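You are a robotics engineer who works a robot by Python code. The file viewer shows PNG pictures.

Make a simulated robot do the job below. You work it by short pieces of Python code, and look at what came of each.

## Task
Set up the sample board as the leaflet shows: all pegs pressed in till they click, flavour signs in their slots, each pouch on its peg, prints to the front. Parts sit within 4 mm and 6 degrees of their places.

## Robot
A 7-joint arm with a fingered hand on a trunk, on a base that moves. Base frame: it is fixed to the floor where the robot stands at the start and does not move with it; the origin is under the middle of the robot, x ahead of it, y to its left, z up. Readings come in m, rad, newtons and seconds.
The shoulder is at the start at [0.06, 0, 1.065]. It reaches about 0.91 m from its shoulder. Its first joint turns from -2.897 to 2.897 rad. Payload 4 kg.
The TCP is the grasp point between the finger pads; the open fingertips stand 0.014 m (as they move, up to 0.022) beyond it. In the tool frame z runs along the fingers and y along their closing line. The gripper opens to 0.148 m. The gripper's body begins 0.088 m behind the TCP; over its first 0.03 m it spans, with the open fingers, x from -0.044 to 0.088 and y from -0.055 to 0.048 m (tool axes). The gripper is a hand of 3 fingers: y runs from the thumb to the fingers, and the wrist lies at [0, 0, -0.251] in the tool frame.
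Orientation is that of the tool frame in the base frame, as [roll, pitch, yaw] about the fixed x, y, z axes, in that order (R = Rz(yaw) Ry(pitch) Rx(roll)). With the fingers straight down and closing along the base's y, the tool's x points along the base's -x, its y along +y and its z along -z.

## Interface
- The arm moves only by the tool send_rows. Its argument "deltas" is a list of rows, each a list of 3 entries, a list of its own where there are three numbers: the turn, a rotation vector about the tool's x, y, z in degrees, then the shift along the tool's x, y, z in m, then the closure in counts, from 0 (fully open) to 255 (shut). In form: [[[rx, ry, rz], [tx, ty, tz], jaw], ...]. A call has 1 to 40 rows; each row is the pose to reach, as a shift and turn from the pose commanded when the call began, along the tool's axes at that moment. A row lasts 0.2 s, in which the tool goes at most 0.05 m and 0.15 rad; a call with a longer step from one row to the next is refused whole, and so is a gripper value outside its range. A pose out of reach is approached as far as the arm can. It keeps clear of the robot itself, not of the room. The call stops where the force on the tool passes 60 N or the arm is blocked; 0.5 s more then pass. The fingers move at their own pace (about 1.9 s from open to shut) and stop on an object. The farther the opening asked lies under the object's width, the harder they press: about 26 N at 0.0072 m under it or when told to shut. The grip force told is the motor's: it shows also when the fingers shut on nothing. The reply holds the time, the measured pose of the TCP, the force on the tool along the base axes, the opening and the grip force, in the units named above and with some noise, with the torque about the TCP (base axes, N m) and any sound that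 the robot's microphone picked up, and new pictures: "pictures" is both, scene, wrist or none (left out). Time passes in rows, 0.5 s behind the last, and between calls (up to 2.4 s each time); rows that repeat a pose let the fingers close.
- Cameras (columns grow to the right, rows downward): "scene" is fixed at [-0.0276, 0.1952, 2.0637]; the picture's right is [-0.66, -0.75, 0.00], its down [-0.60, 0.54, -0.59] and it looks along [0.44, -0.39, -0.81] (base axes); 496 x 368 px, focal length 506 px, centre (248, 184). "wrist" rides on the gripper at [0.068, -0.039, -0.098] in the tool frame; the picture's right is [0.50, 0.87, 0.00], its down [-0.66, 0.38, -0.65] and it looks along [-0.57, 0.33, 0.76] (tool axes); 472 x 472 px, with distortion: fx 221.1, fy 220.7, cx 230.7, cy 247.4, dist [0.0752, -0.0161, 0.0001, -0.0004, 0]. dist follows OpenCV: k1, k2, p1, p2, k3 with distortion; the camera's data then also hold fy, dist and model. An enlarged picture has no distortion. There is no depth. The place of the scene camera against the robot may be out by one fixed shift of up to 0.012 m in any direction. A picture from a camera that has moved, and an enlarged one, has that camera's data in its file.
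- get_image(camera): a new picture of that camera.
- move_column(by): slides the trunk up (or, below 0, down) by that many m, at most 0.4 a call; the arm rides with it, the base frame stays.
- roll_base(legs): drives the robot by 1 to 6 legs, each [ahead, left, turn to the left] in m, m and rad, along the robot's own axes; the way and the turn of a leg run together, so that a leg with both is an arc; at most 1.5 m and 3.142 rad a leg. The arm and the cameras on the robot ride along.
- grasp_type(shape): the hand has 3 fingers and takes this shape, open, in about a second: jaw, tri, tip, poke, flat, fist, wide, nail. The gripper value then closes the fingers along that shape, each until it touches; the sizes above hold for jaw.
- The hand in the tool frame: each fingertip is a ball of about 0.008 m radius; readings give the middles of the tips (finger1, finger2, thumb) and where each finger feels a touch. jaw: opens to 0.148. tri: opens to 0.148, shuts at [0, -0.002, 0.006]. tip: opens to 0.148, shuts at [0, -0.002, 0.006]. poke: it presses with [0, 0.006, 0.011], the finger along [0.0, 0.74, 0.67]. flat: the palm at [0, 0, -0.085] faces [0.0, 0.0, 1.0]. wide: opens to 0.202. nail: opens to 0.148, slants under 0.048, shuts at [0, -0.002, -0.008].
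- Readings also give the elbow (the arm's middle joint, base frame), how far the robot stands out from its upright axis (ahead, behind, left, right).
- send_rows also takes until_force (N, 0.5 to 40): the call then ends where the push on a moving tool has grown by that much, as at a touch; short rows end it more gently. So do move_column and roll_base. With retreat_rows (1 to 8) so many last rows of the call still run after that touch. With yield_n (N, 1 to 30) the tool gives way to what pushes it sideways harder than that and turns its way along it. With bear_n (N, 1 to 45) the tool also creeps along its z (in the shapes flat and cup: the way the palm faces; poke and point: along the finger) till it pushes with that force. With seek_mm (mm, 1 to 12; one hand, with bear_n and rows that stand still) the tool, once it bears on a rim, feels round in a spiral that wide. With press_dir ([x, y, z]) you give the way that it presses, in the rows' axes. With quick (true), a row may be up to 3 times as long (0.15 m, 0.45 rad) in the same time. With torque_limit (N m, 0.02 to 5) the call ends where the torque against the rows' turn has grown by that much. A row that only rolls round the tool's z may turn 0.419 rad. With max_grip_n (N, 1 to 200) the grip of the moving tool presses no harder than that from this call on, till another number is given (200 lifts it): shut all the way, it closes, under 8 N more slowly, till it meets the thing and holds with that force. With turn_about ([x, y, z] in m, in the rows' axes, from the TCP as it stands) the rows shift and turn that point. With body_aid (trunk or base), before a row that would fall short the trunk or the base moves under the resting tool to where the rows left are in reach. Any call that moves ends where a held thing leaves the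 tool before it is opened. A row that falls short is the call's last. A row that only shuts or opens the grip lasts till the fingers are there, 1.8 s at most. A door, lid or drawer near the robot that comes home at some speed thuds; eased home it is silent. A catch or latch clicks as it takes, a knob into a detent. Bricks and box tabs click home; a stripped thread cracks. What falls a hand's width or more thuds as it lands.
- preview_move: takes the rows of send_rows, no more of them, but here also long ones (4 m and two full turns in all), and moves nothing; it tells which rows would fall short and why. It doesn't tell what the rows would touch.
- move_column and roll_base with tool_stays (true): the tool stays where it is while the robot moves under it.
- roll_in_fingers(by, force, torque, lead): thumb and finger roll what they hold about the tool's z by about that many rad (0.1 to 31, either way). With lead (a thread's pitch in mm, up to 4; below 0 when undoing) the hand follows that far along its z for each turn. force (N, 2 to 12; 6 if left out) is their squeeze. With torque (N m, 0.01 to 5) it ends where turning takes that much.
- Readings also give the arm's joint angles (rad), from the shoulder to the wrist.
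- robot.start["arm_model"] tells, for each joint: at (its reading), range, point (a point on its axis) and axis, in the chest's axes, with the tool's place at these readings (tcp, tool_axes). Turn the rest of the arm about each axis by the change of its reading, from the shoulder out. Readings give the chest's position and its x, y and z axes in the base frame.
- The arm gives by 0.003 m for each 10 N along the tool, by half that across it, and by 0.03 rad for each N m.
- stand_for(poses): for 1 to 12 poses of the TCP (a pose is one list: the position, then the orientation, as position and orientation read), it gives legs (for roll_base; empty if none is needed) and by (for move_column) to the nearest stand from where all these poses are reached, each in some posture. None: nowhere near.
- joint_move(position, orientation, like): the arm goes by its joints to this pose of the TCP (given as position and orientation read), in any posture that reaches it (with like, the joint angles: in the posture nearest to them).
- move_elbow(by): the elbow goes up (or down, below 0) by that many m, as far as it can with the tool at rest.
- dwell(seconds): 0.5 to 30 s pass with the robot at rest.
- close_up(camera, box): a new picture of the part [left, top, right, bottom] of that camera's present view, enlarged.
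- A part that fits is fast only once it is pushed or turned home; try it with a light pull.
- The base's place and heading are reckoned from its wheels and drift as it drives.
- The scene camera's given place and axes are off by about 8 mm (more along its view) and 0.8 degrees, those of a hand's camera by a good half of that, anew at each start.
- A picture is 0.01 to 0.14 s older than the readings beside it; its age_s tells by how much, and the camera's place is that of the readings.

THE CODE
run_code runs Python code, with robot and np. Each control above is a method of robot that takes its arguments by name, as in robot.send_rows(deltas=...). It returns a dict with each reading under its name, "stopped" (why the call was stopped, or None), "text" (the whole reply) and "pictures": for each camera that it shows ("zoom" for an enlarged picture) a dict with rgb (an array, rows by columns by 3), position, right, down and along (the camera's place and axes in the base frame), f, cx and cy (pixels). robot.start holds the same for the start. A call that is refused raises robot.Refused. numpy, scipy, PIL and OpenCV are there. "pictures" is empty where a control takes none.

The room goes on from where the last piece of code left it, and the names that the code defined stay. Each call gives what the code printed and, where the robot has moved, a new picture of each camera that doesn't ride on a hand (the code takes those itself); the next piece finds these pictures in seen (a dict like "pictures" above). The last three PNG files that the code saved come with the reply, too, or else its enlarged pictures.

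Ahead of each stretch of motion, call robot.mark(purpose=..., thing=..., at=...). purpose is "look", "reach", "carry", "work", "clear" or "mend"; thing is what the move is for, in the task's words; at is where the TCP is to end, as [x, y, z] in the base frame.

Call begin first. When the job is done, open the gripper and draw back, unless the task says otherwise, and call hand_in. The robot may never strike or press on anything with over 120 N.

Request:
begin()

```text
The code runs in /workdir/runs/start0.
t: 0.0
position: [0.2845, -0.2748, 1.2022]
orientation: [3.141, 0.0, 3.141]
ft_force: [0.5, 0.2, 0.6]
wrist_torque: [0.0, 0.02, -0.01]
grip_width: 0.1481
finger_force: 0.1
shape: jaw
fingertips: [[0.0714, 0.0412, 0.0062], [-0.0712, 0.0413, 0.0058], [0.0004, -0.0817, 0.0066]]
joint angles: [-0.799, -0.262, -1.4, 1.532, -0.258, 1.653, -2.185]
elbow: [0.0297, -0.0859, 1.3922]
trunk travel left (down, up): [-0.5, 0.09]
robot x, y, heading: [0.0002, -0.0009, 0.002]
stands out: [0.368, 0.285, 0.323, 0.366]
chest position: [-0.0007, -0.0001, 1.0649]
chest axes: [[1.0, 0.0, 0.0], [0.0, 1.0, 0.0], [0.0, 0.0, 1.0]]
at 0 s; pictures: scene
```

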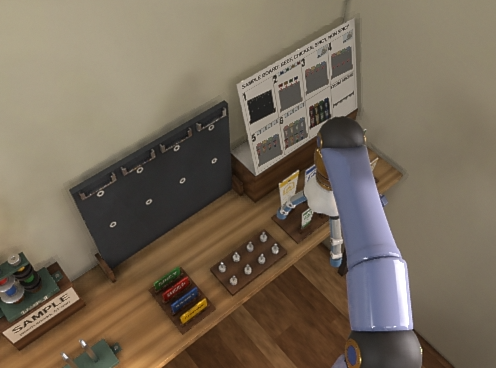

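```python
import json
print({k:(v if k not in('pictures',) else list(v.keys())) for k,v in robot.start.items()})
from PIL import Image
def save(p,name,scale=1):
    im=Image.fromarray(np.asarray(p['rgb']).astype(np.uint8))
    if scale!=1: im=im.resize((int(im.width*scale),int(im.height*scale)),Image.LANCZOS)
    im.save(name)
r=robot.close_up(camera='scene',box=[230,10,370,180])
print(r['text']); z=r['pictures']['zoom']; print({k:v for k,v in z.items() if k!='rgb'}, z['rgb'].shape)
save(z,'a.png')
r=robot.close_up(camera='scene',box=[60,90,240,280]); save(r['pictures']['zoom'],'b.png')
r=robot.close_up(camera='scene',box=[140,160,340,340]); save(r['pictures']['zoom'],'c.png')
```

```text
{'stopped': None, 'text': 't: 0.0\nposition: [0.2845, -0.2748, 1.2022]\norientation: [3.141, 0.0, 3.141]\nft_force: [0.5, 0.2, 0.6]\nwrist_torque: [0.0, 0.02, -0.01]\ngrip_width: 0.1481\nfinger_force: 0.1\nshape: jaw\nfingertips: [[0.0714, 0.0412, 0.0062], [-0.0712, 0.0413, 0.0058], [0.0004, -0.0817, 0.0066]]\njoint angles: [-0.799, -0.262, -1.4, 1.532, -0.258, 1.653, -2.185]\nelbow: [0.0297, -0.0859, 1.3922]\ntrunk travel left (down, up): [-0.5, 0.09]\nrobot x, y, heading: [0.0002, -0.0009, 0.002]\nstands out: [0.368, 0.285, 0.323, 0.366]\nchest position: [-0.0007, -0.0001, 1.0649]\nchest axes: [[1.0, 0.0, 0.0], [0.0, 1.0, 0.0], [0.0, 0.0, 1.0]]', 't': 0.0, 'position': [0.2845, -0.2748, 1.2022], 'orientation': [3.141, 0.0, 3.141], 'ft_force': [0.5, 0.2, 0.6], 'wrist_torque': [0.0, 0.02, -0.01], 'grip_width': 0.1481, 'finger_force': 0.1, 'shape': 'jaw', 'fingertips': [[0.0714, 0.0412, 0.0062], [-0.0712, 0.0413, 0.0058], [0.0004, -0.0817, 0.0066]], 'joint angles': [-0.799, -0.262, -1.4, 1.532, -0.258, 1.653, -2.185], 'elbow': [0.0297, -0.0859, 1.3922], 'trunk travel left (down, up)': [-0.5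, 0.09], 'robot x, y, heading': [0.0002, -0.0009, 0.002], 'stands out': [0.368, 0.285, 0.323, 0.366], 'chest position': [-0.0007, -0.0001, 1.0649], 'chest axes': [[1.0, 0.0, 0.0], [0.0, 1.0, 0.0], [0.0, 0.0, 1.0]], 'pictures': ['scene', 'wrist'], 'arm_model': {'at': [-0.79971, -0.26145, -1.39906, 1.53205, -0.25831, 1.65213, -2.18585], 'range': [[-2.86234, 2.86234], [-1.46608, 2.05949], [-2.56563, 2.56563], [0.03491, 2.56563], [-2.86234, 2.86234], [-2.00713, 2.00713], [-3.00197, 3.00197]], 'point': [[0.06, 0.0, -0.1617], [0.06, 0.0, 0.0002], [0.0418, -0.0187, 0.0977], [0.0294, -0.0831, 0.327], [0.1059, -0.1486, 0.3706], [0.285, -0.275, 0.3885], [0.285, -0.2751, 0.3185]], 'axis': [[0.0, 0.0, -1.0], [-0.7172, 0.6969, 0.0], [-0.1801, -0.1853, 0.966], [0.5408, 0.8017, 0.2546], [0.8141, -0.575, 0.0815], [0.5769, 0.8168, 0.0], [0.0001, -0.0001, -1.0]], 'slides': [False, False, False, False, False, False, False], 'tcp': [0.285, -0.2751, 0.1378], 'tool_axes': [[-1.0, 0.0, -0.0001], [0.0, 1.0, -0.0001], [0.0001, -0.0001, -1.0]]}}
2.16 times; it has an f, cx and cy of its own
{'position': array([-0.0276,  0.1952,  2.0637]), 'right': array([-0.6634, -0.7483,  0.    ]), 'down': array([-0.6047,  0.536 , -0.5891]), 'along': array([ 0.4408, -0.3908, -0.808 ]), 'f': 1094.3, 'cx': 135.4, 'cy': 376.7, 'age_s': 0.088} (368, 496, 3)
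at 0 s; pictures: a.png, b.png, c.png
```

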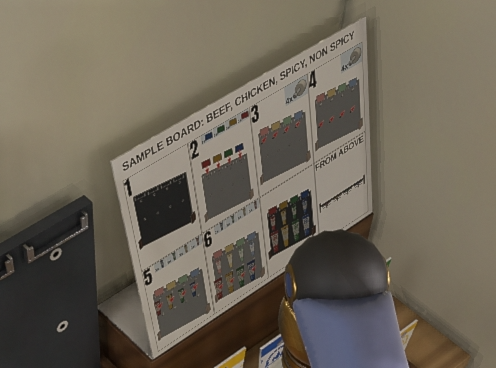

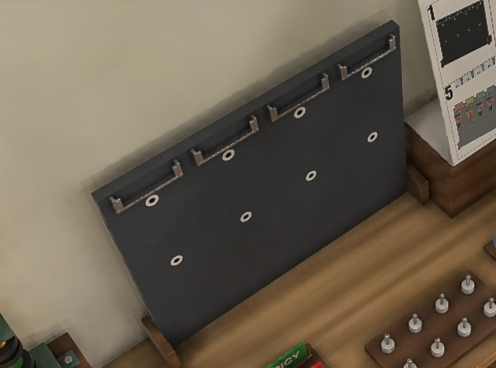

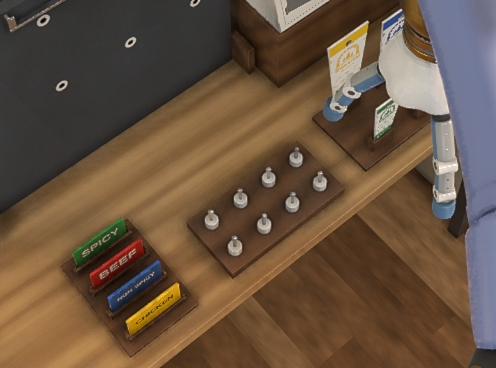

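```python
def zoom(cam,box,name=None,scale=2):
    r=robot.close_up(camera=cam,box=list(map(int,box))); z=r['pictures']['zoom']
    if name: save(z,name,scale)
    return z
zoom('scene',[235,45,335,120],'a.png'); zoom('scene',[245,95,345,170],'b.png')
w=robot.get_image(camera='wrist'); print(w['text']); p=w['pictures']['wrist']; print({k:v for k,v in p.items() if k!='rgb'}); save(p,'c.png',2)
```

```text
taken
{'position': array([ 0.2171, -0.3152,  1.3002]), 'right': array([-5.002e-01,  8.659e-01, -8.000e-04]), 'down': array([0.6557, 0.3793, 0.6529]), 'along': array([ 0.5656,  0.326 , -0.7574]), 'f': 221.1, 'cx': 230.7, 'cy': 247.4, 'fy': 220.7, 'dist': array([ 0.0752, -0.0161,  0.0001, -0.0004,  0.    ]), 'model': 'radial', 'age_s': 0.049}
at 0 s; pictures: a.png, b.png, c.png
```

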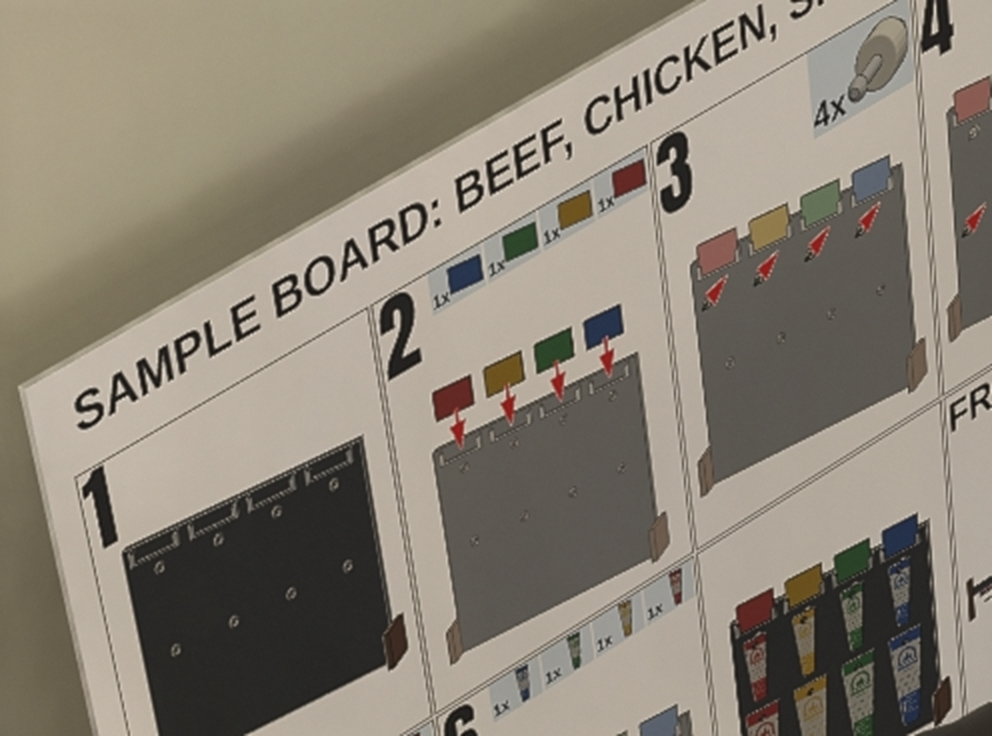

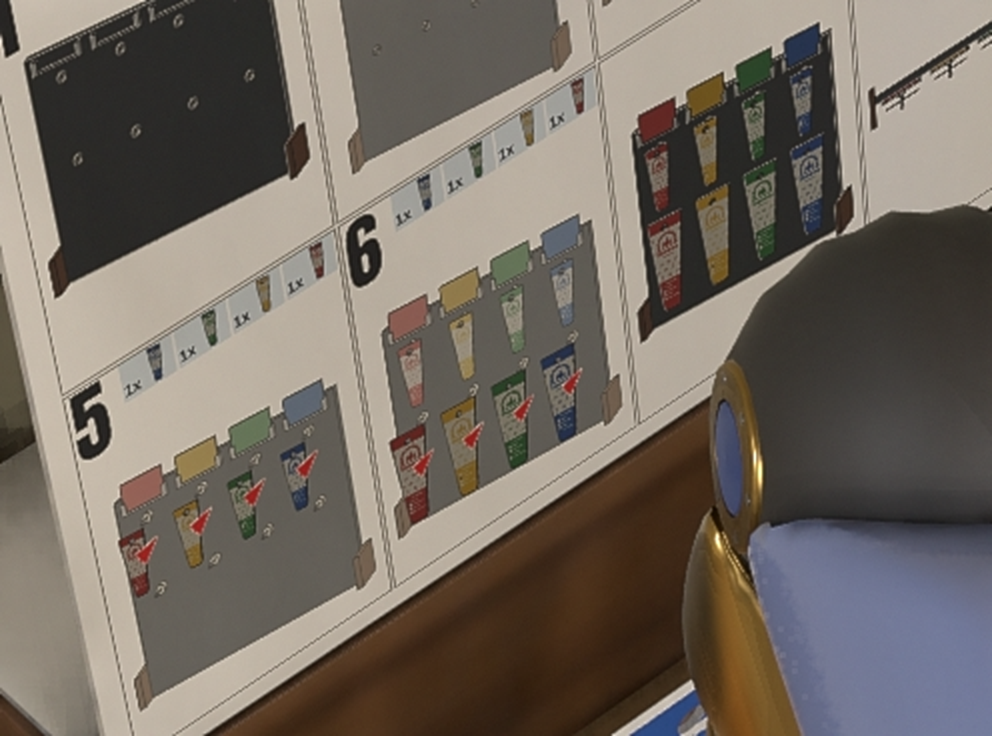

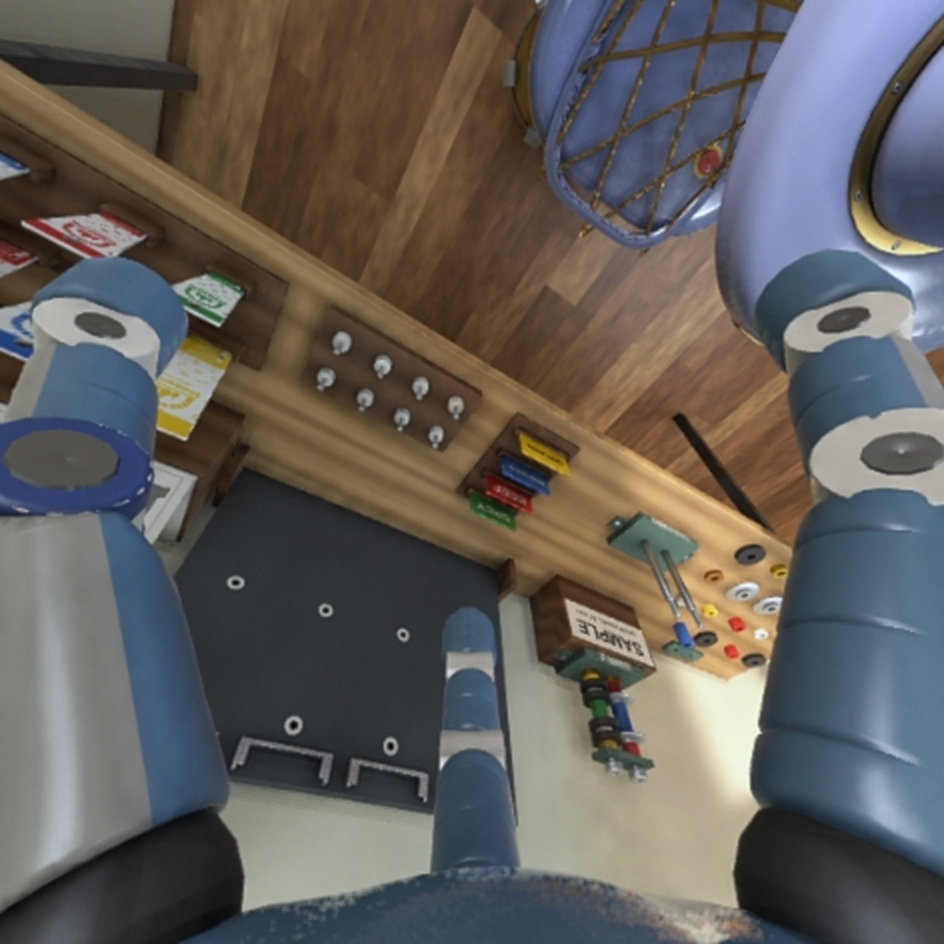

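```python
zoom('scene',[290,15,370,100],'a.png'); zoom('scene',[205,225,290,300],'b.png'); zoom('scene',[140,255,225,335],'c.png')
```

```text
at 0 s; pictures: a.png, b.png, c.png
```

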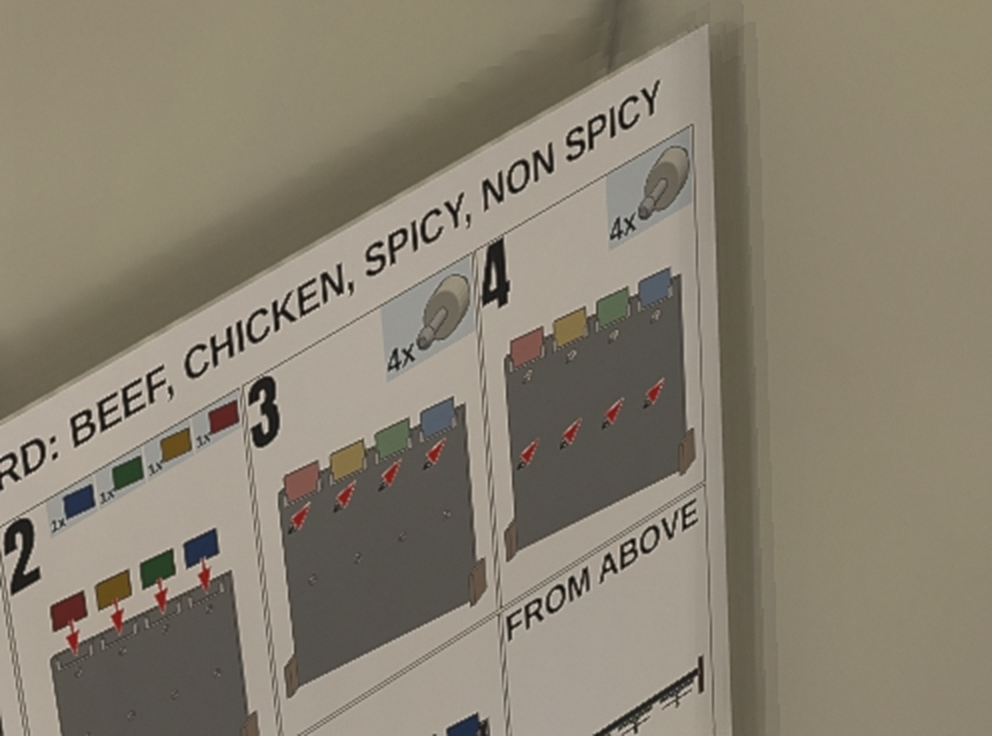

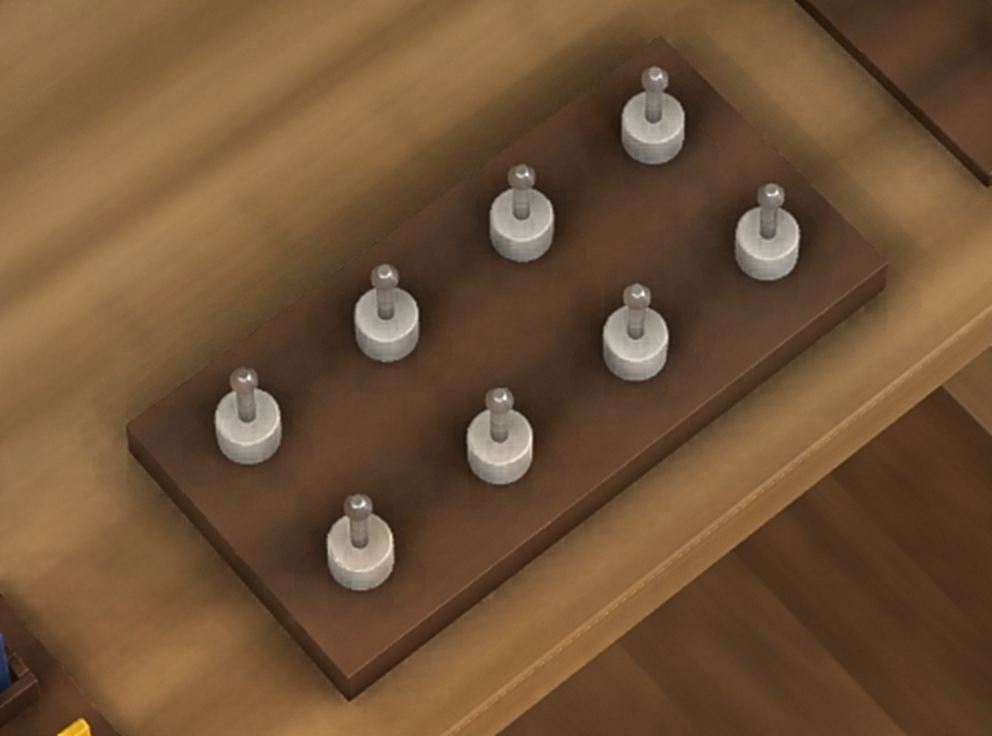

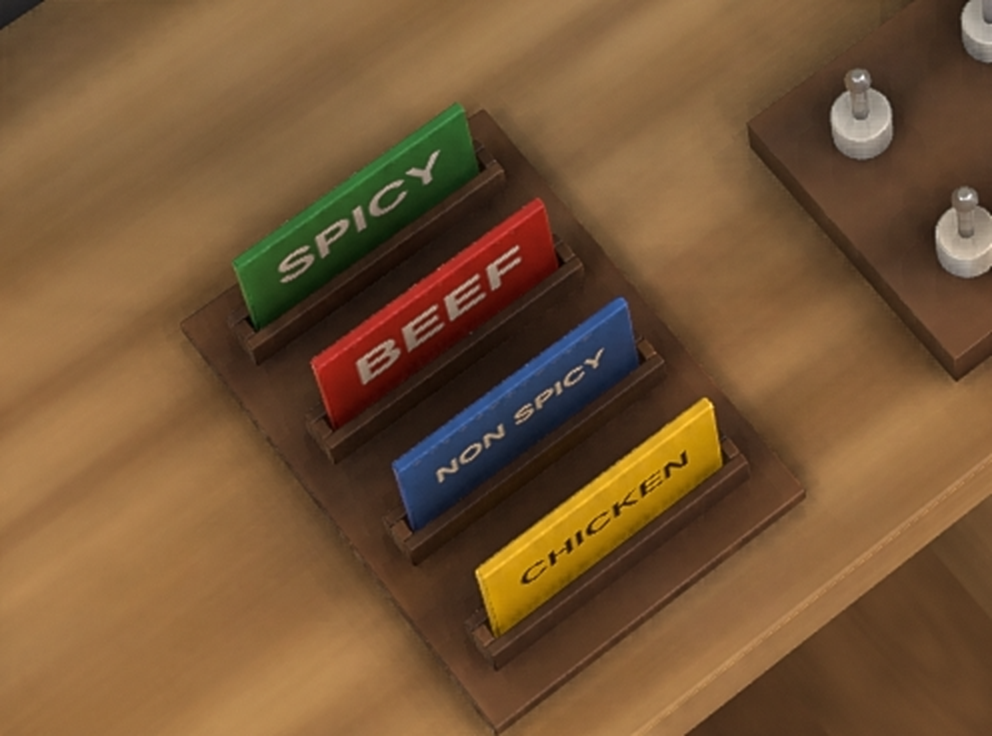

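```python
zoom('wrist',[0,60,150,230],'a.png'); zoom('wrist',[145,145,245,235],'b.png'); zoom('wrist',[220,195,300,275],'c.png')
```

```text
at 0 s; pictures: a.png, b.png, c.png
```

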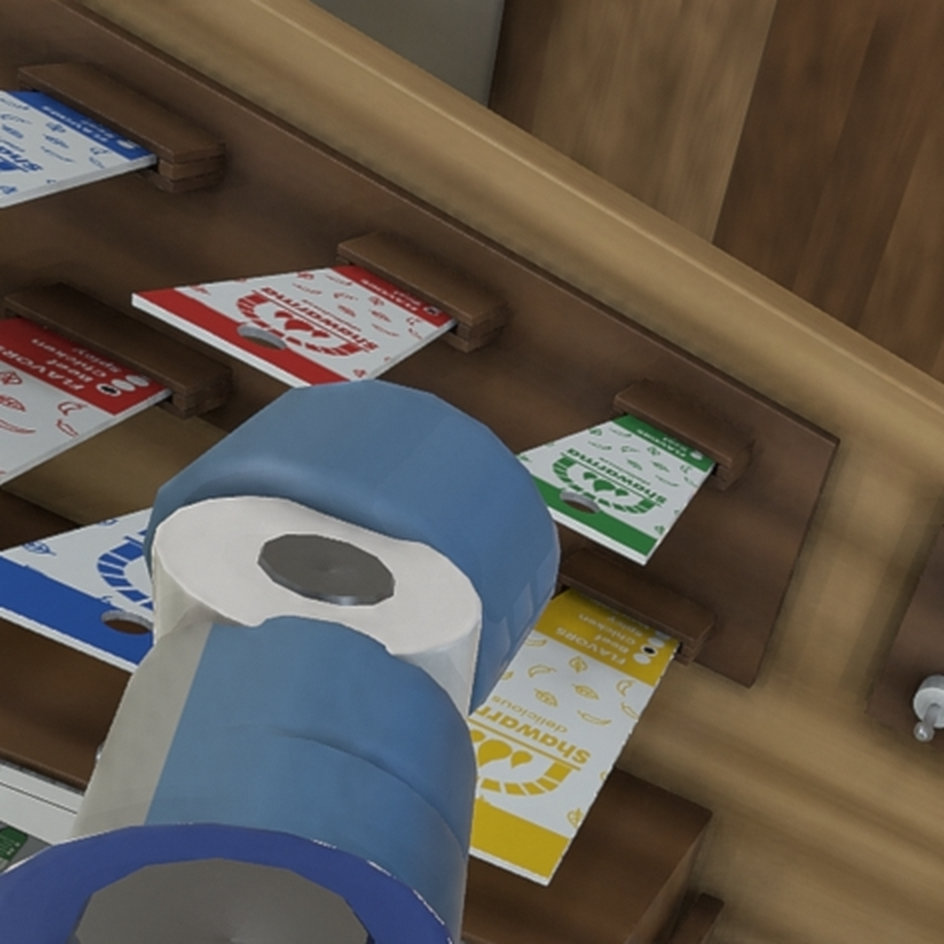

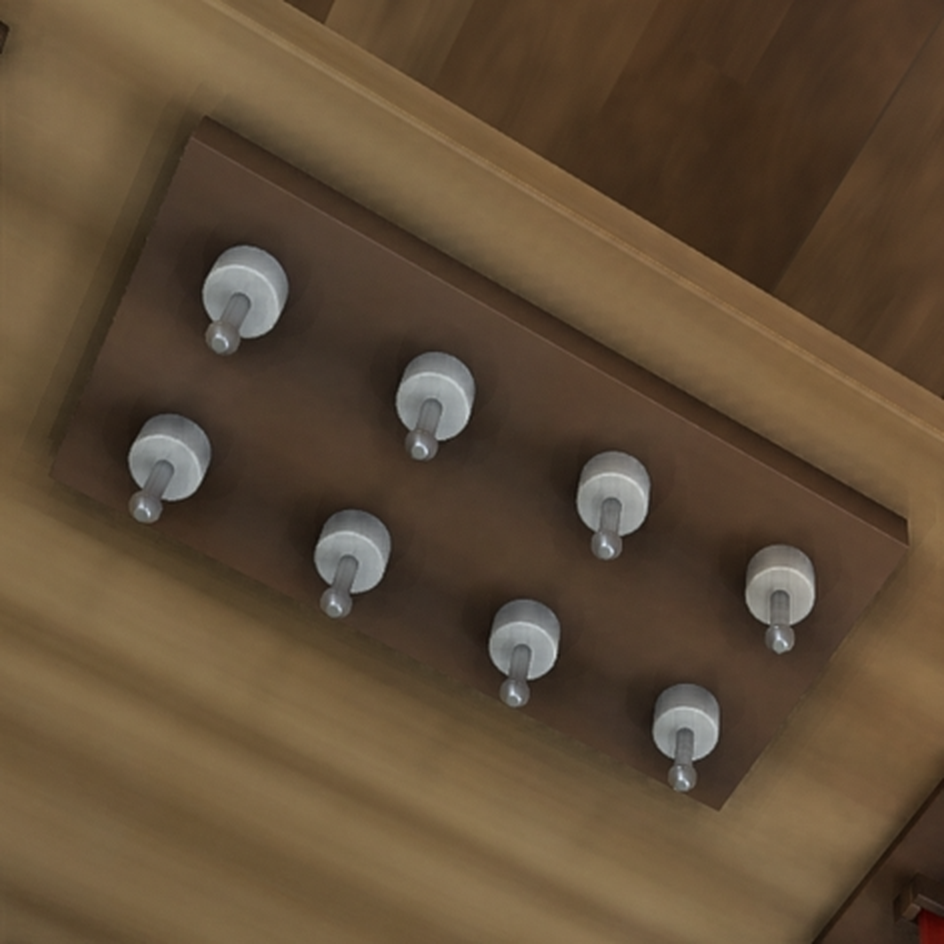

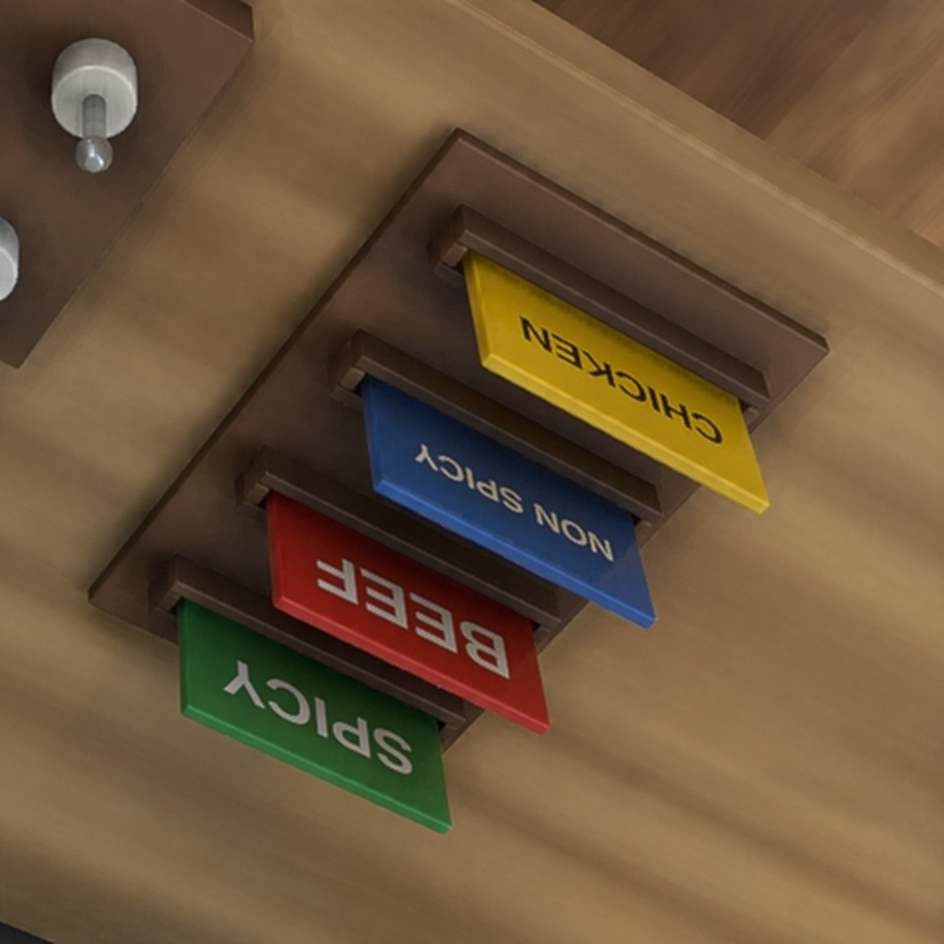

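```python
zoom('scene',[65,145,165,235],'a.png'); zoom('scene',[145,95,245,190],'b.png'); zoom('wrist',[100,340,230,420],'c.png')
```

```text
at 0 s; pictures: a.png, b.png, c.png
```

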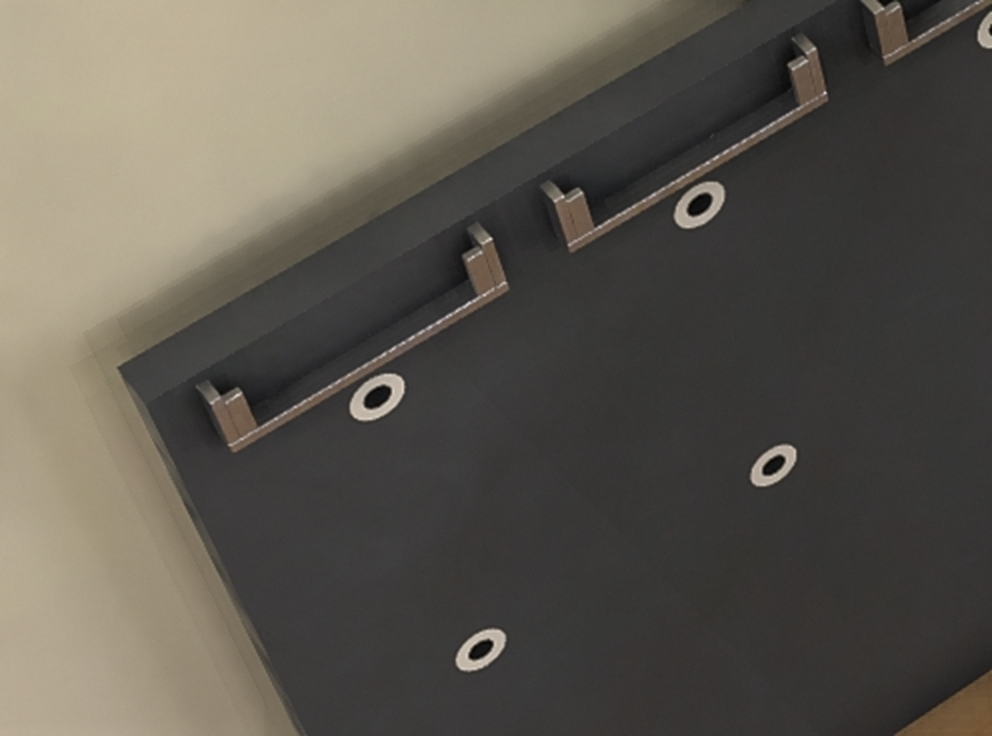

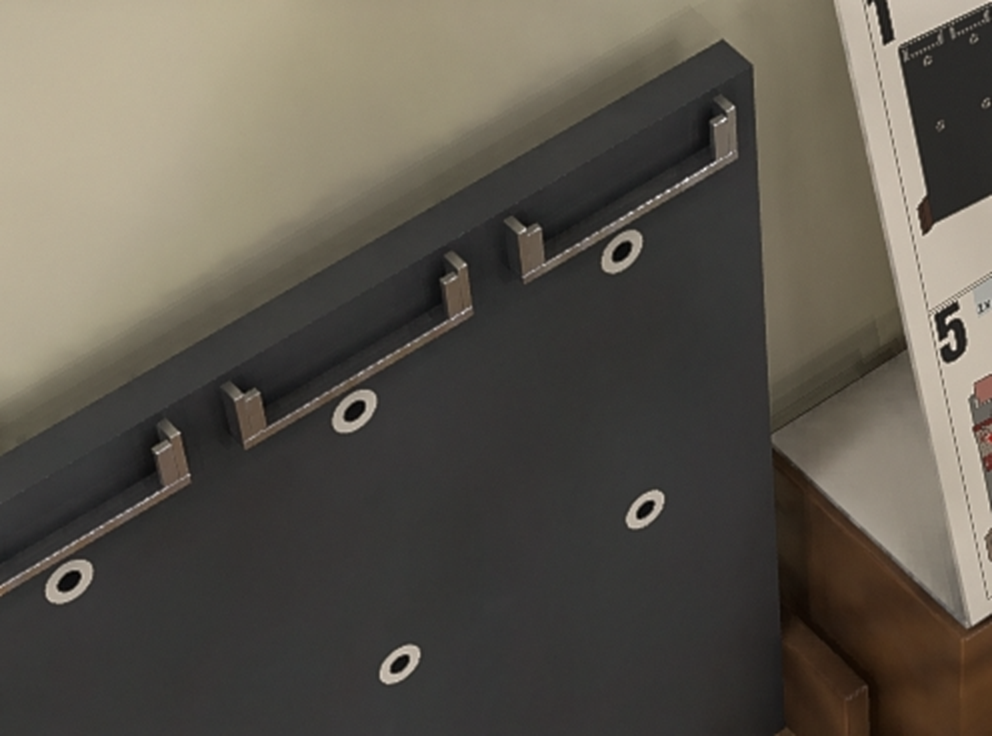

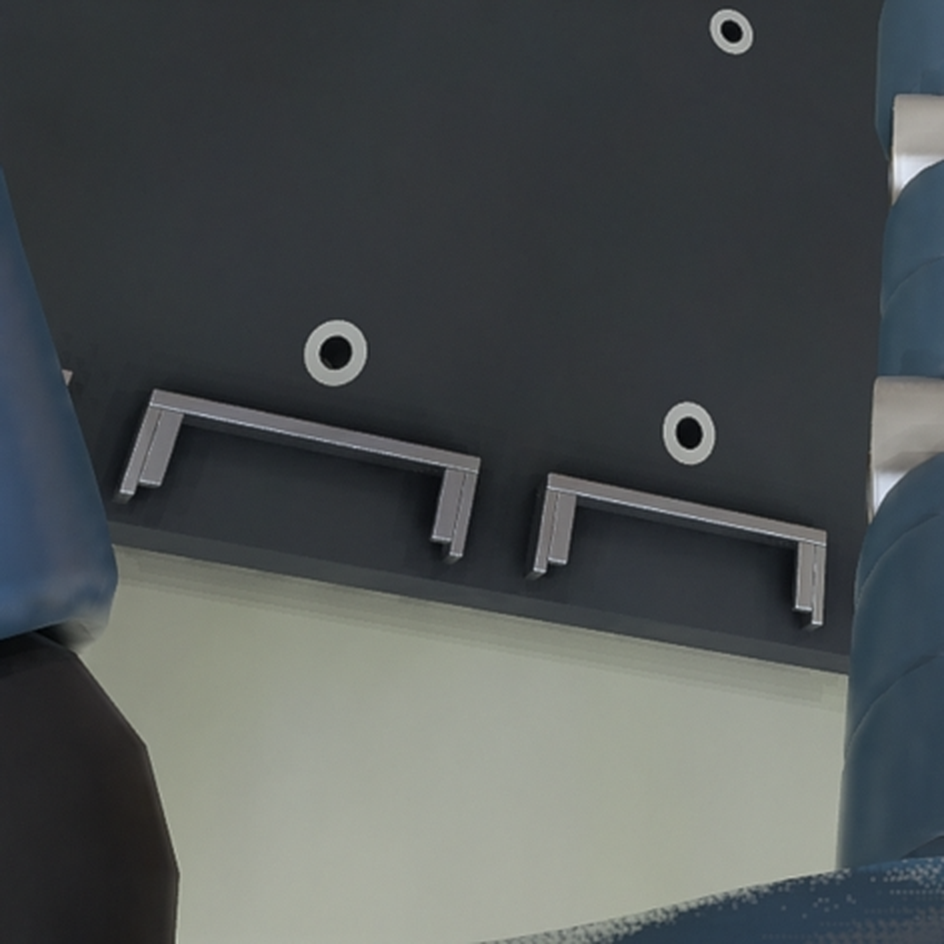

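```python
import cv2
from scipy.spatial.transform import Rotation as Rot
from scipy.optimize import least_squares
np.set_printoptions(precision=4,suppress=True,linewidth=160)
Z={}
def zoom(cam,box,name=None,scale=2,key=None):
    r=robot.close_up(camera=cam,box=list(map(int,box))); z=r['pictures']['zoom']
    z['cam']=cam
    if name: save(z,name,scale)
    if key: Z[key]=z
    return z
def ray(p,u,v,s=1):
    if s!=1: u=(u+0.5)/s-0.5; v=(v+0.5)/s-0.5
    x=(u-p['cx'])/p['f']; y=(v-p['cy'])/p.get('fy',p['f'])
    if 'dist' in p and p['dist'] is not None and np.any(p['dist']):
        q=cv2.undistortPoints(np.array([[[x,y]]],float),np.eye(3),np.array(p['dist'],float))[0,0]; x,y=q
    d=np.array(p['along'])+x*np.array(p['right'])+y*np.array(p['down'])
    return np.array(p['position'],float),d/np.linalg.norm(d)
def proj(p,X):
    d=np.atleast_2d(X)-np.array(p['position']); z=d@np.array(p['along']); x=d@np.array(p['right'])/z; y=d@np.array(p['down'])/z
    if 'dist' in p and p['dist'] is not None and np.any(p['dist']):
        k1,k2,p1,p2,k3=p['dist']; r2=x*x+y*y; k=1+k1*r2+k2*r2*r2+k3*r2**3
        x,y=x*k+2*p1*x*y+p2*(r2+2*x*x), y*k+p1*(r2+2*y*y)+2*p2*x*y
    return np.squeeze(np.c_[p['f']*x+p['cx'],p.get('fy',p['f'])*y+p['cy']])
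def tri(rays):
    A=np.zeros((3,3));b=np.zeros(3)
    for o,d in rays:
        M=np.eye(3)-np.outer(d,d);A+=M;b+=M@o
    X=np.linalg.solve(A,b)
    return X,[round(float(np.linalg.norm(np.cross(X-o,d)))*1000,1) for o,d in rays]
def onplane(r,n,c):
    o,d=r; n=np.array(n,float); return o+d*(c-n@o)/(n@d)
zoom('scene',[205,225,290,300],key='s_pegs'); zoom('scene',[140,255,225,335],key='s_signs')
zoom('wrist',[145,145,245,235],key='w_pegs'); zoom('wrist',[220,195,300,275],key='w_signs')
zoom('scene',[65,145,165,235],key='s_bl'); zoom('scene',[145,95,245,190],key='s_br'); zoom('wrist',[100,340,230,420],key='w_bt')
zoom('wrist',[100,270,230,400],'a.png',key='w_b')
for k in Z: print(k,{a:b for a,b in Z[k].items() if a!='rgb'})
sp=[(244,381),(385,277),(521,177),(655,79),(358,507),(500,401),(637,297),(771,196)]
wp=[(682,777),(514,692),(336,602),(145,507),(780,638),(606,544),(421,444),(222,337)]
for a,b in zip(sp,wp): print('peg ball',*tri([ray(Z['s_pegs'],*a,2),ray(Z['w_pegs'],*b,2)]))
ss=[(235,265),(460,104),(313,360),(541,200),(393,463),(623,299),(477,568),(708,400)]
ws=[(449,830),(183,714),(547,731),(275,606),(655,624),(376,491),(767,510),(484,365)]
for a,b in zip(ss,ws): print('sign',*tri([ray(Z['s_signs'],*a,2),ray(Z['w_signs'],*b,2)]))
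for a,b in [((377,397),(689,433)),((699,205),(336,352)),((481,650),(731,31))]: print('hole',*tri([ray(Z['s_bl'],*a,2),ray(Z['w_bt'],*b,2)]))
```

```text
s_pegs {'position': array([-0.0276,  0.1952,  2.0637]), 'right': array([-0.6634, -0.7483,  0.    ]), 'down': array([-0.6047,  0.536 , -0.5891]), 'along': array([ 0.4408, -0.3908, -0.808 ]), 'f': 2480.5, 'cx': 250.5, 'cy': -201.2, 'age_s': 0.088, 'cam': 'scene'}
s_signs {'position': array([-0.0276,  0.1952,  2.0637]), 'right': array([-0.6634, -0.7483,  0.    ]), 'down': array([-0.6047,  0.536 , -0.5891]), 'along': array([ 0.4408, -0.3908, -0.808 ]), 'f': 2325.5, 'cx': 549.3, 'cy': -326.6, 'age_s': 0.088, 'cam': 'scene'}
w_pegs {'position': array([ 0.2171, -0.3152,  1.3002]), 'right': array([-0.5002,  0.8659, -0.0008]), 'down': array([0.6557, 0.3793, 0.6529]), 'along': array([ 0.5656,  0.326 , -0.7574]), 'f': 1053.2, 'cx': 403.7, 'cy': 505.8, 'age_s': 0.049, 'cam': 'wrist'}
w_signs {'position': array([ 0.2171, -0.3152,  1.3002]), 'right': array([-0.5002,  0.8659, -0.0008]), 'down': array([0.6557, 0.3793, 0.6529]), 'along': array([ 0.5656,  0.326 , -0.7574]), 'f': 1306.5, 'cx': 64.2, 'cy': 308.8, 'age_s': 0.049, 'cam': 'wrist'}
s_bl {'position': array([-0.0276,  0.1952,  2.0637]), 'right': array([-0.6634, -0.7483,  0.    ]), 'down': array([-0.6047,  0.536 , -0.5891]), 'along': array([ 0.4408, -0.3908, -0.808 ]), 'f': 2067.1, 'cx': 791.8, 'cy': 159.5, 'age_s': 0.088, 'cam': 'scene'}
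s_br {'position': array([-0.0276,  0.1952,  2.0637]), 'right': array([-0.6634, -0.7483,  0.    ]), 'down': array([-0.6047,  0.536 , -0.5891]), 'along': array([ 0.4408, -0.3908, -0.808 ]), 'f': 1958.3, 'cx': 453.3, 'cy': 344.8, 'age_s': 0.088, 'cam': 'scene'}
w_bt {'position': array([ 0.2171, -0.3152,  1.3002]), 'right': array([-0.5002,  0.8659, -0.0008]), 'down': array([0.6557, 0.3793, 0.6529]), 'along': array([ 0.5656,  0.326 , -0.7574]), 'f': 829.4, 'cx': 474.3, 'cy': -245.0, 'age_s': 0.049, 'cam': 'wrist'}
w_b {'position': array([ 0.2171, -0.3152,  1.3002]), 'right': array([-0.5002,  0.8659, -0.0008]), 'down': array([0.6557, 0.3793, 0.6529]), 'along': array([ 0.5656,  0.326 , -0.7574]), 'f': 822.2, 'cx': 474.3, 'cy': -80.9, 'age_s': 0.049, 'cam': 'wrist'}
peg ball [ 0.5081 -0.1788  0.8188] [10.6, 10.6]
peg ball [ 0.5062 -0.2298  0.8195] [10.4, 10.4]
peg ball [ 0.5042 -0.2802  0.8203] [10.4, 10.4]
peg ball [ 0.5011 -0.3302  0.8234] [10.5, 10.5]
peg ball [ 0.4585 -0.1772  0.8163] [10.1, 10.1]
peg ball [ 0.457  -0.2283  0.8159] [10.2, 10.2]
peg ball [ 0.4555 -0.2793  0.8159] [10.2, 10.2]
peg ball [ 0.4536 -0.3302  0.8167] [10.2, 10.2]
sign [ 0.5786 -0.0043  0.8273] [10.7, 10.7]
sign [ 0.576  -0.0841  0.8293] [11.1, 11.1]
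sign [ 0.5393 -0.0031  0.8267] [9.8, 9.8]
sign [ 0.5364 -0.0828  0.8278] [11.0, 11.0]
sign [ 0.4992 -0.0012  0.8258] [9.3, 9.3]
sign [ 0.4967 -0.081   0.8265] [10.9, 10.9]
sign [0.4592 0.0001 0.8248] [9.1, 9.1]
sign [ 0.4569 -0.0795  0.8247] [10.5, 10.5]
hole [ 0.7892 -0.0451  1.0439] [47.0, 47.0]
hole [ 0.78   -0.1686  1.0462] [51.0, 51.0]
hole [ 0.8063 -0.0436  0.8723] [44.2, 44.2]
at 0 s; pictures: a.png
```

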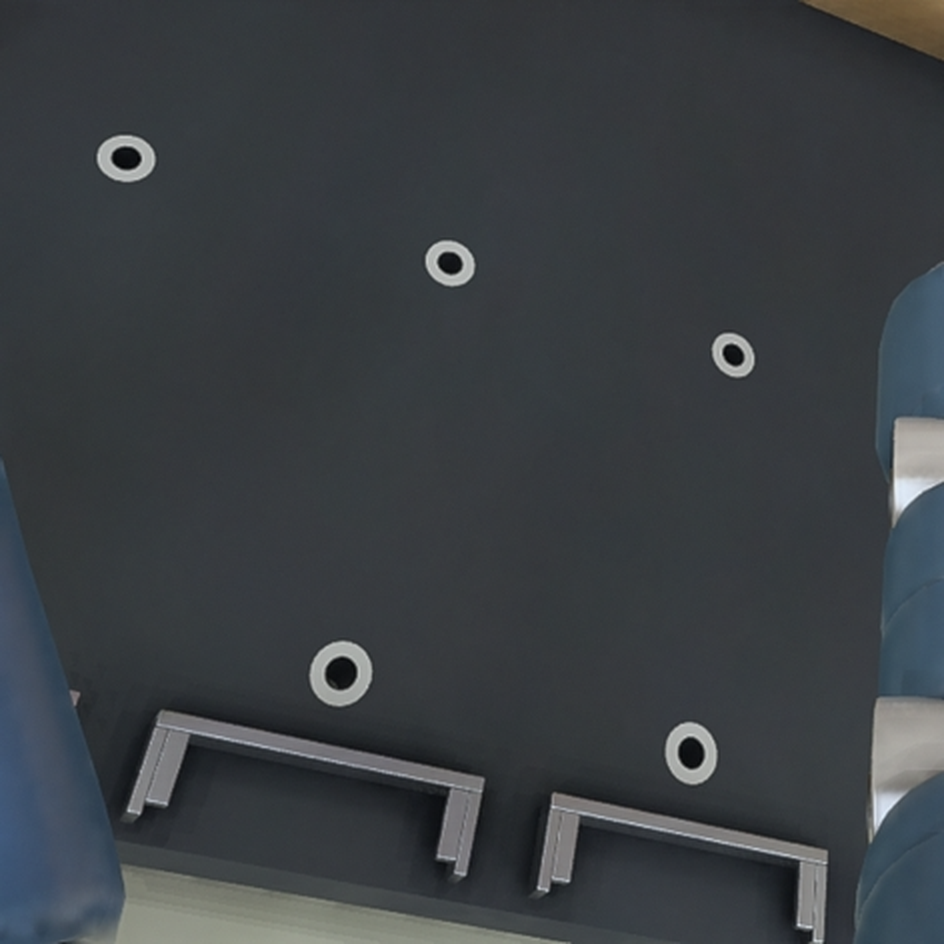

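```python
HS={'U1':('s_bl',377,397),'U2':('s_bl',699,205),'L1':('s_bl',481,650),'L2':('s_bl',773,465),'U3':('s_br',354,411),'U4':('s_br',622,251),'L3':('s_br',400,664),'L4':('s_br',645,509)}
HW={'U2':('w_b',691,753),'U3':('w_b',341,673),'L2':('w_b',733,355),'L3':('w_b',450,263),'L4':('w_b',126,158)}
for k in HW:
    a=HS[k];b=HW[k]; print(k,*tri([ray(Z[a[0]],*a[1:],2),ray(Z[b[0]],*b[1:],2)]))
zoom('scene',[0,230,130,368],'a.png'); zoom('scene',[260,140,410,260],'b.png')
```

```text
U2 [ 0.7105 -0.1112  1.1003] [9.2, 9.2]
U3 [ 0.7042 -0.2191  1.1024] [8.8, 8.8]
L2 [ 0.7116 -0.1111  0.9642] [10.3, 10.3]
L3 [ 0.7048 -0.2191  0.9673] [10.0, 10.0]
L4 [ 0.6972 -0.3256  0.9716] [9.5, 9.5]
at 0 s; pictures: a.png, b.png
```

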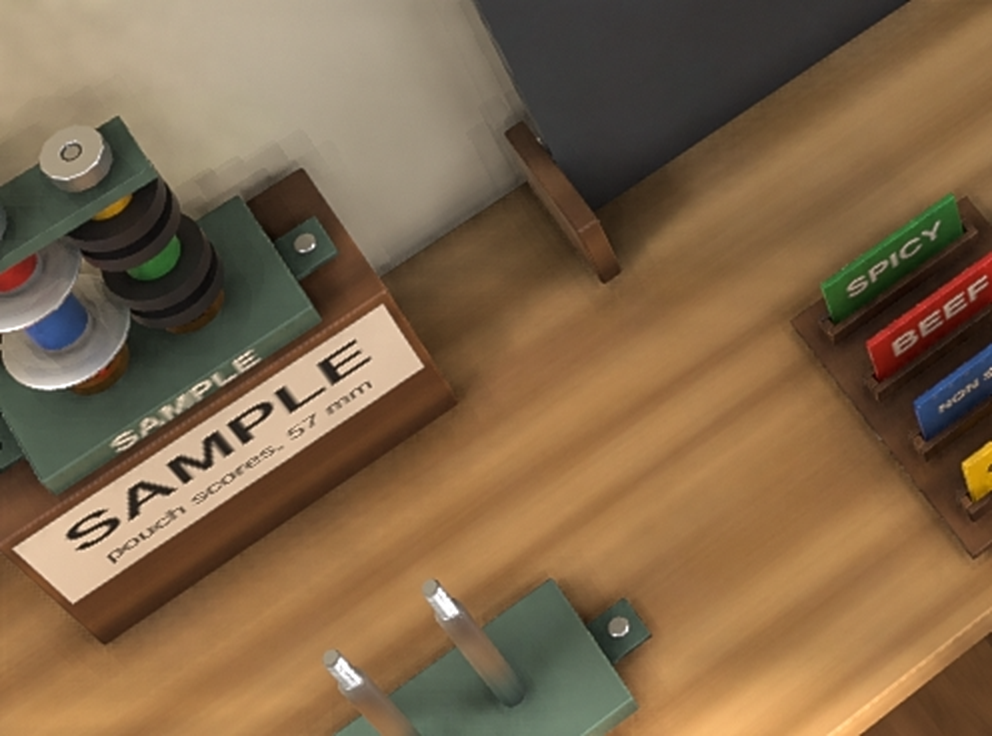

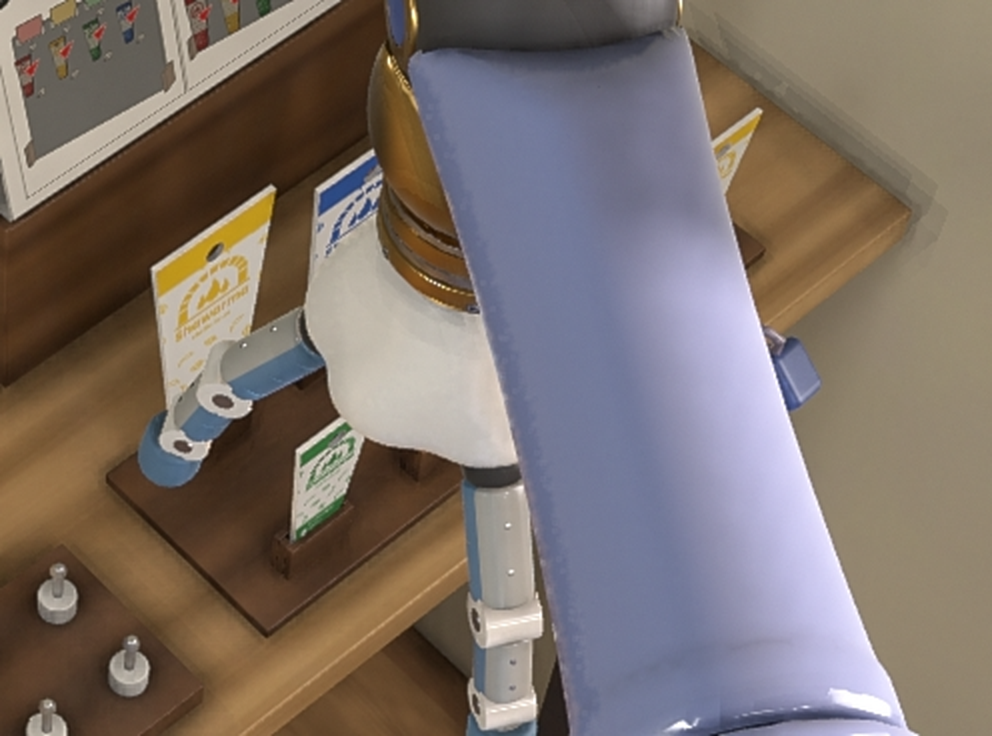

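```python
zoom('scene',[260,140,410,260],key='s_p'); zoom('wrist',[0,60,150,230],key='w_p')
def corr(p,dt,dr):
    q=dict(p); R=Rot.from_rotvec(dr).as_matrix()
    q['position']=np.array(p['position'])+dt
    for k in('right','down','along'): q[k]=R@np.array(p[k])
    return q
def px(u,v,s=2): return np.array([(u+.5)/s-.5,(v+.5)/s-.5])
obs=[]
for i,(a,b) in enumerate(zip(sp,wp)): obs+= [('peg%d'%i,'s_pegs',px(*a)),('peg%d'%i,'w_pegs',px(*b))]
for i,(a,b) in enumerate(zip(ss,ws)): obs+= [('sg%d'%i,'s_signs',px(*a)),('sg%d'%i,'w_signs',px(*b))]
for k,a in list(HS.items())+list(HW.items()): obs.append((k,a[0],px(*a[1:])))
obs+=[('YL','s_p',px(152,268)),('YL','w_p',px(548,884)),('rk0','s_p',px(108,478)),('rk0','w_p',px(752,686)),('rk1','s_p',px(268,628)),('rk1','w_p',px(839,440)),('gs','s_p',px(296,449)),('gs','w_p',px(645,560))]
def model(x):
    P={}
    c=x[12:15]; a=x[15]; ex=np.array([np.cos(a),np.sin(a),0]); ey=np.array([-np.sin(a),np.cos(a),0])
    for i in range(8): P['peg%d'%i]=c-ey*x[16]*(i%4)-ex*x[17]*(i//4)
    c=x[18:21]; a=x[21]; ex=np.array([np.cos(a),np.sin(a),0]); ey=np.array([-np.sin(a),np.cos(a),0])
    for i in range(8): P['sg%d'%i]=c-ey*x[22]*(i%2)-ex*x[23]*(i//2)
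    c=x[24:27]; a=x[27]; ey=np.array([-np.sin(a),np.cos(a),0]);ex=np.array([np.cos(a),np.sin(a),0])
    for i in range(4):
        P['U%d'%(i+1)]=c-ey*x[28]*i; P['L%d'%(i+1)]=c-ey*x[28]*i-np.array([0,0,x[29]])+ex*x[30]
    for j,k in enumerate(['YL','rk0','rk1','gs']): P[k]=x[31+3*j:34+3*j]
    return P
def res(x):
    P=model(x); r=[]
    for n,k,uv in obs:
        p=Z[k]; q=corr(p,x[0:3],x[3:6]) if p['cam']=='scene' else corr(p,x[6:9],x[9:12])
        r+=list((proj(q,P[n])-uv)/(0.7 if n[:2]!='sg' else 2))
    r+=list(x[0:3]/0.009)+list(x[3:6]/0.010)+list(x[6:9]/0.003)+list(x[9:12]/0.005)
    return np.array(r)
x0=np.r_[np.zeros(12),0.508,-0.179,0.818,0,0.05,0.05,0.578,-0.004,0.827,0,0.08,0.04,0.71,0,1.1,0,0.108,0.135,0,0.55,-0.4,0.9,.55,-.4,.78,.45,-.4,.78,.46,-.45,.86]
s=least_squares(res,x0); x=s.x; print(s.cost,len(obs)); print(x[:12]); print(x[12:18],x[18:24],x[24:31]); P0=model(x)
for k in P0: print(k,P0[k])
SC=(x[0:3].copy(),x[3:6].copy()); WC0=(x[6:9].copy(),x[9:12].copy())
```

```text
16.863541696493897 53
[ 0.0011 -0.0001  0.0004 -0.0029 -0.0129 -0.0049 -0.0001  0.     -0.      0.0036  0.003   0.0014]
[ 0.5131 -0.1808  0.8262 -0.0324  0.0506  0.0507] [ 0.5843 -0.0069  0.8348 -0.0295  0.0792  0.0403] [ 0.7248 -0.0039  1.1019 -0.0333  0.1091  0.1364  0.0005]
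peg0 [ 0.5131 -0.1808  0.8262]
peg1 [ 0.5114 -0.2314  0.8262]
peg2 [ 0.5098 -0.2819  0.8262]
peg3 [ 0.5082 -0.3325  0.8262]
peg4 [ 0.4624 -0.1792  0.8262]
peg5 [ 0.4608 -0.2297  0.8262]
peg6 [ 0.4592 -0.2803  0.8262]
peg7 [ 0.4575 -0.3308  0.8262]
sg0 [ 0.5843 -0.0069  0.8348]
sg1 [ 0.5819 -0.0861  0.8348]
sg2 [ 0.544  -0.0057  0.8348]
sg3 [ 0.5416 -0.0849  0.8348]
sg4 [ 0.5037 -0.0046  0.8348]
sg5 [ 0.5013 -0.0837  0.8348]
sg6 [ 0.4634 -0.0034  0.8348]
sg7 [ 0.461  -0.0825  0.8348]
U1 [ 0.7248 -0.0039  1.1019]
L1 [ 0.7253 -0.004   0.9655]
U2 [ 0.7211 -0.113   1.1019]
L2 [ 0.7216 -0.113   0.9655]
U3 [ 0.7175 -0.222   1.1019]
L3 [ 0.718  -0.2221  0.9655]
U4 [ 0.7139 -0.3311  1.1019]
L4 [ 0.7144 -0.3311  0.9655]
YL [ 0.5382 -0.4139  0.9578]
rk0 [ 0.5486 -0.404   0.7858]
rk1 [ 0.4338 -0.4007  0.7866]
gs [ 0.4522 -0.4247  0.8964]
at 0 s; pictures: 027_zoom.png, 028_zoom.png
```

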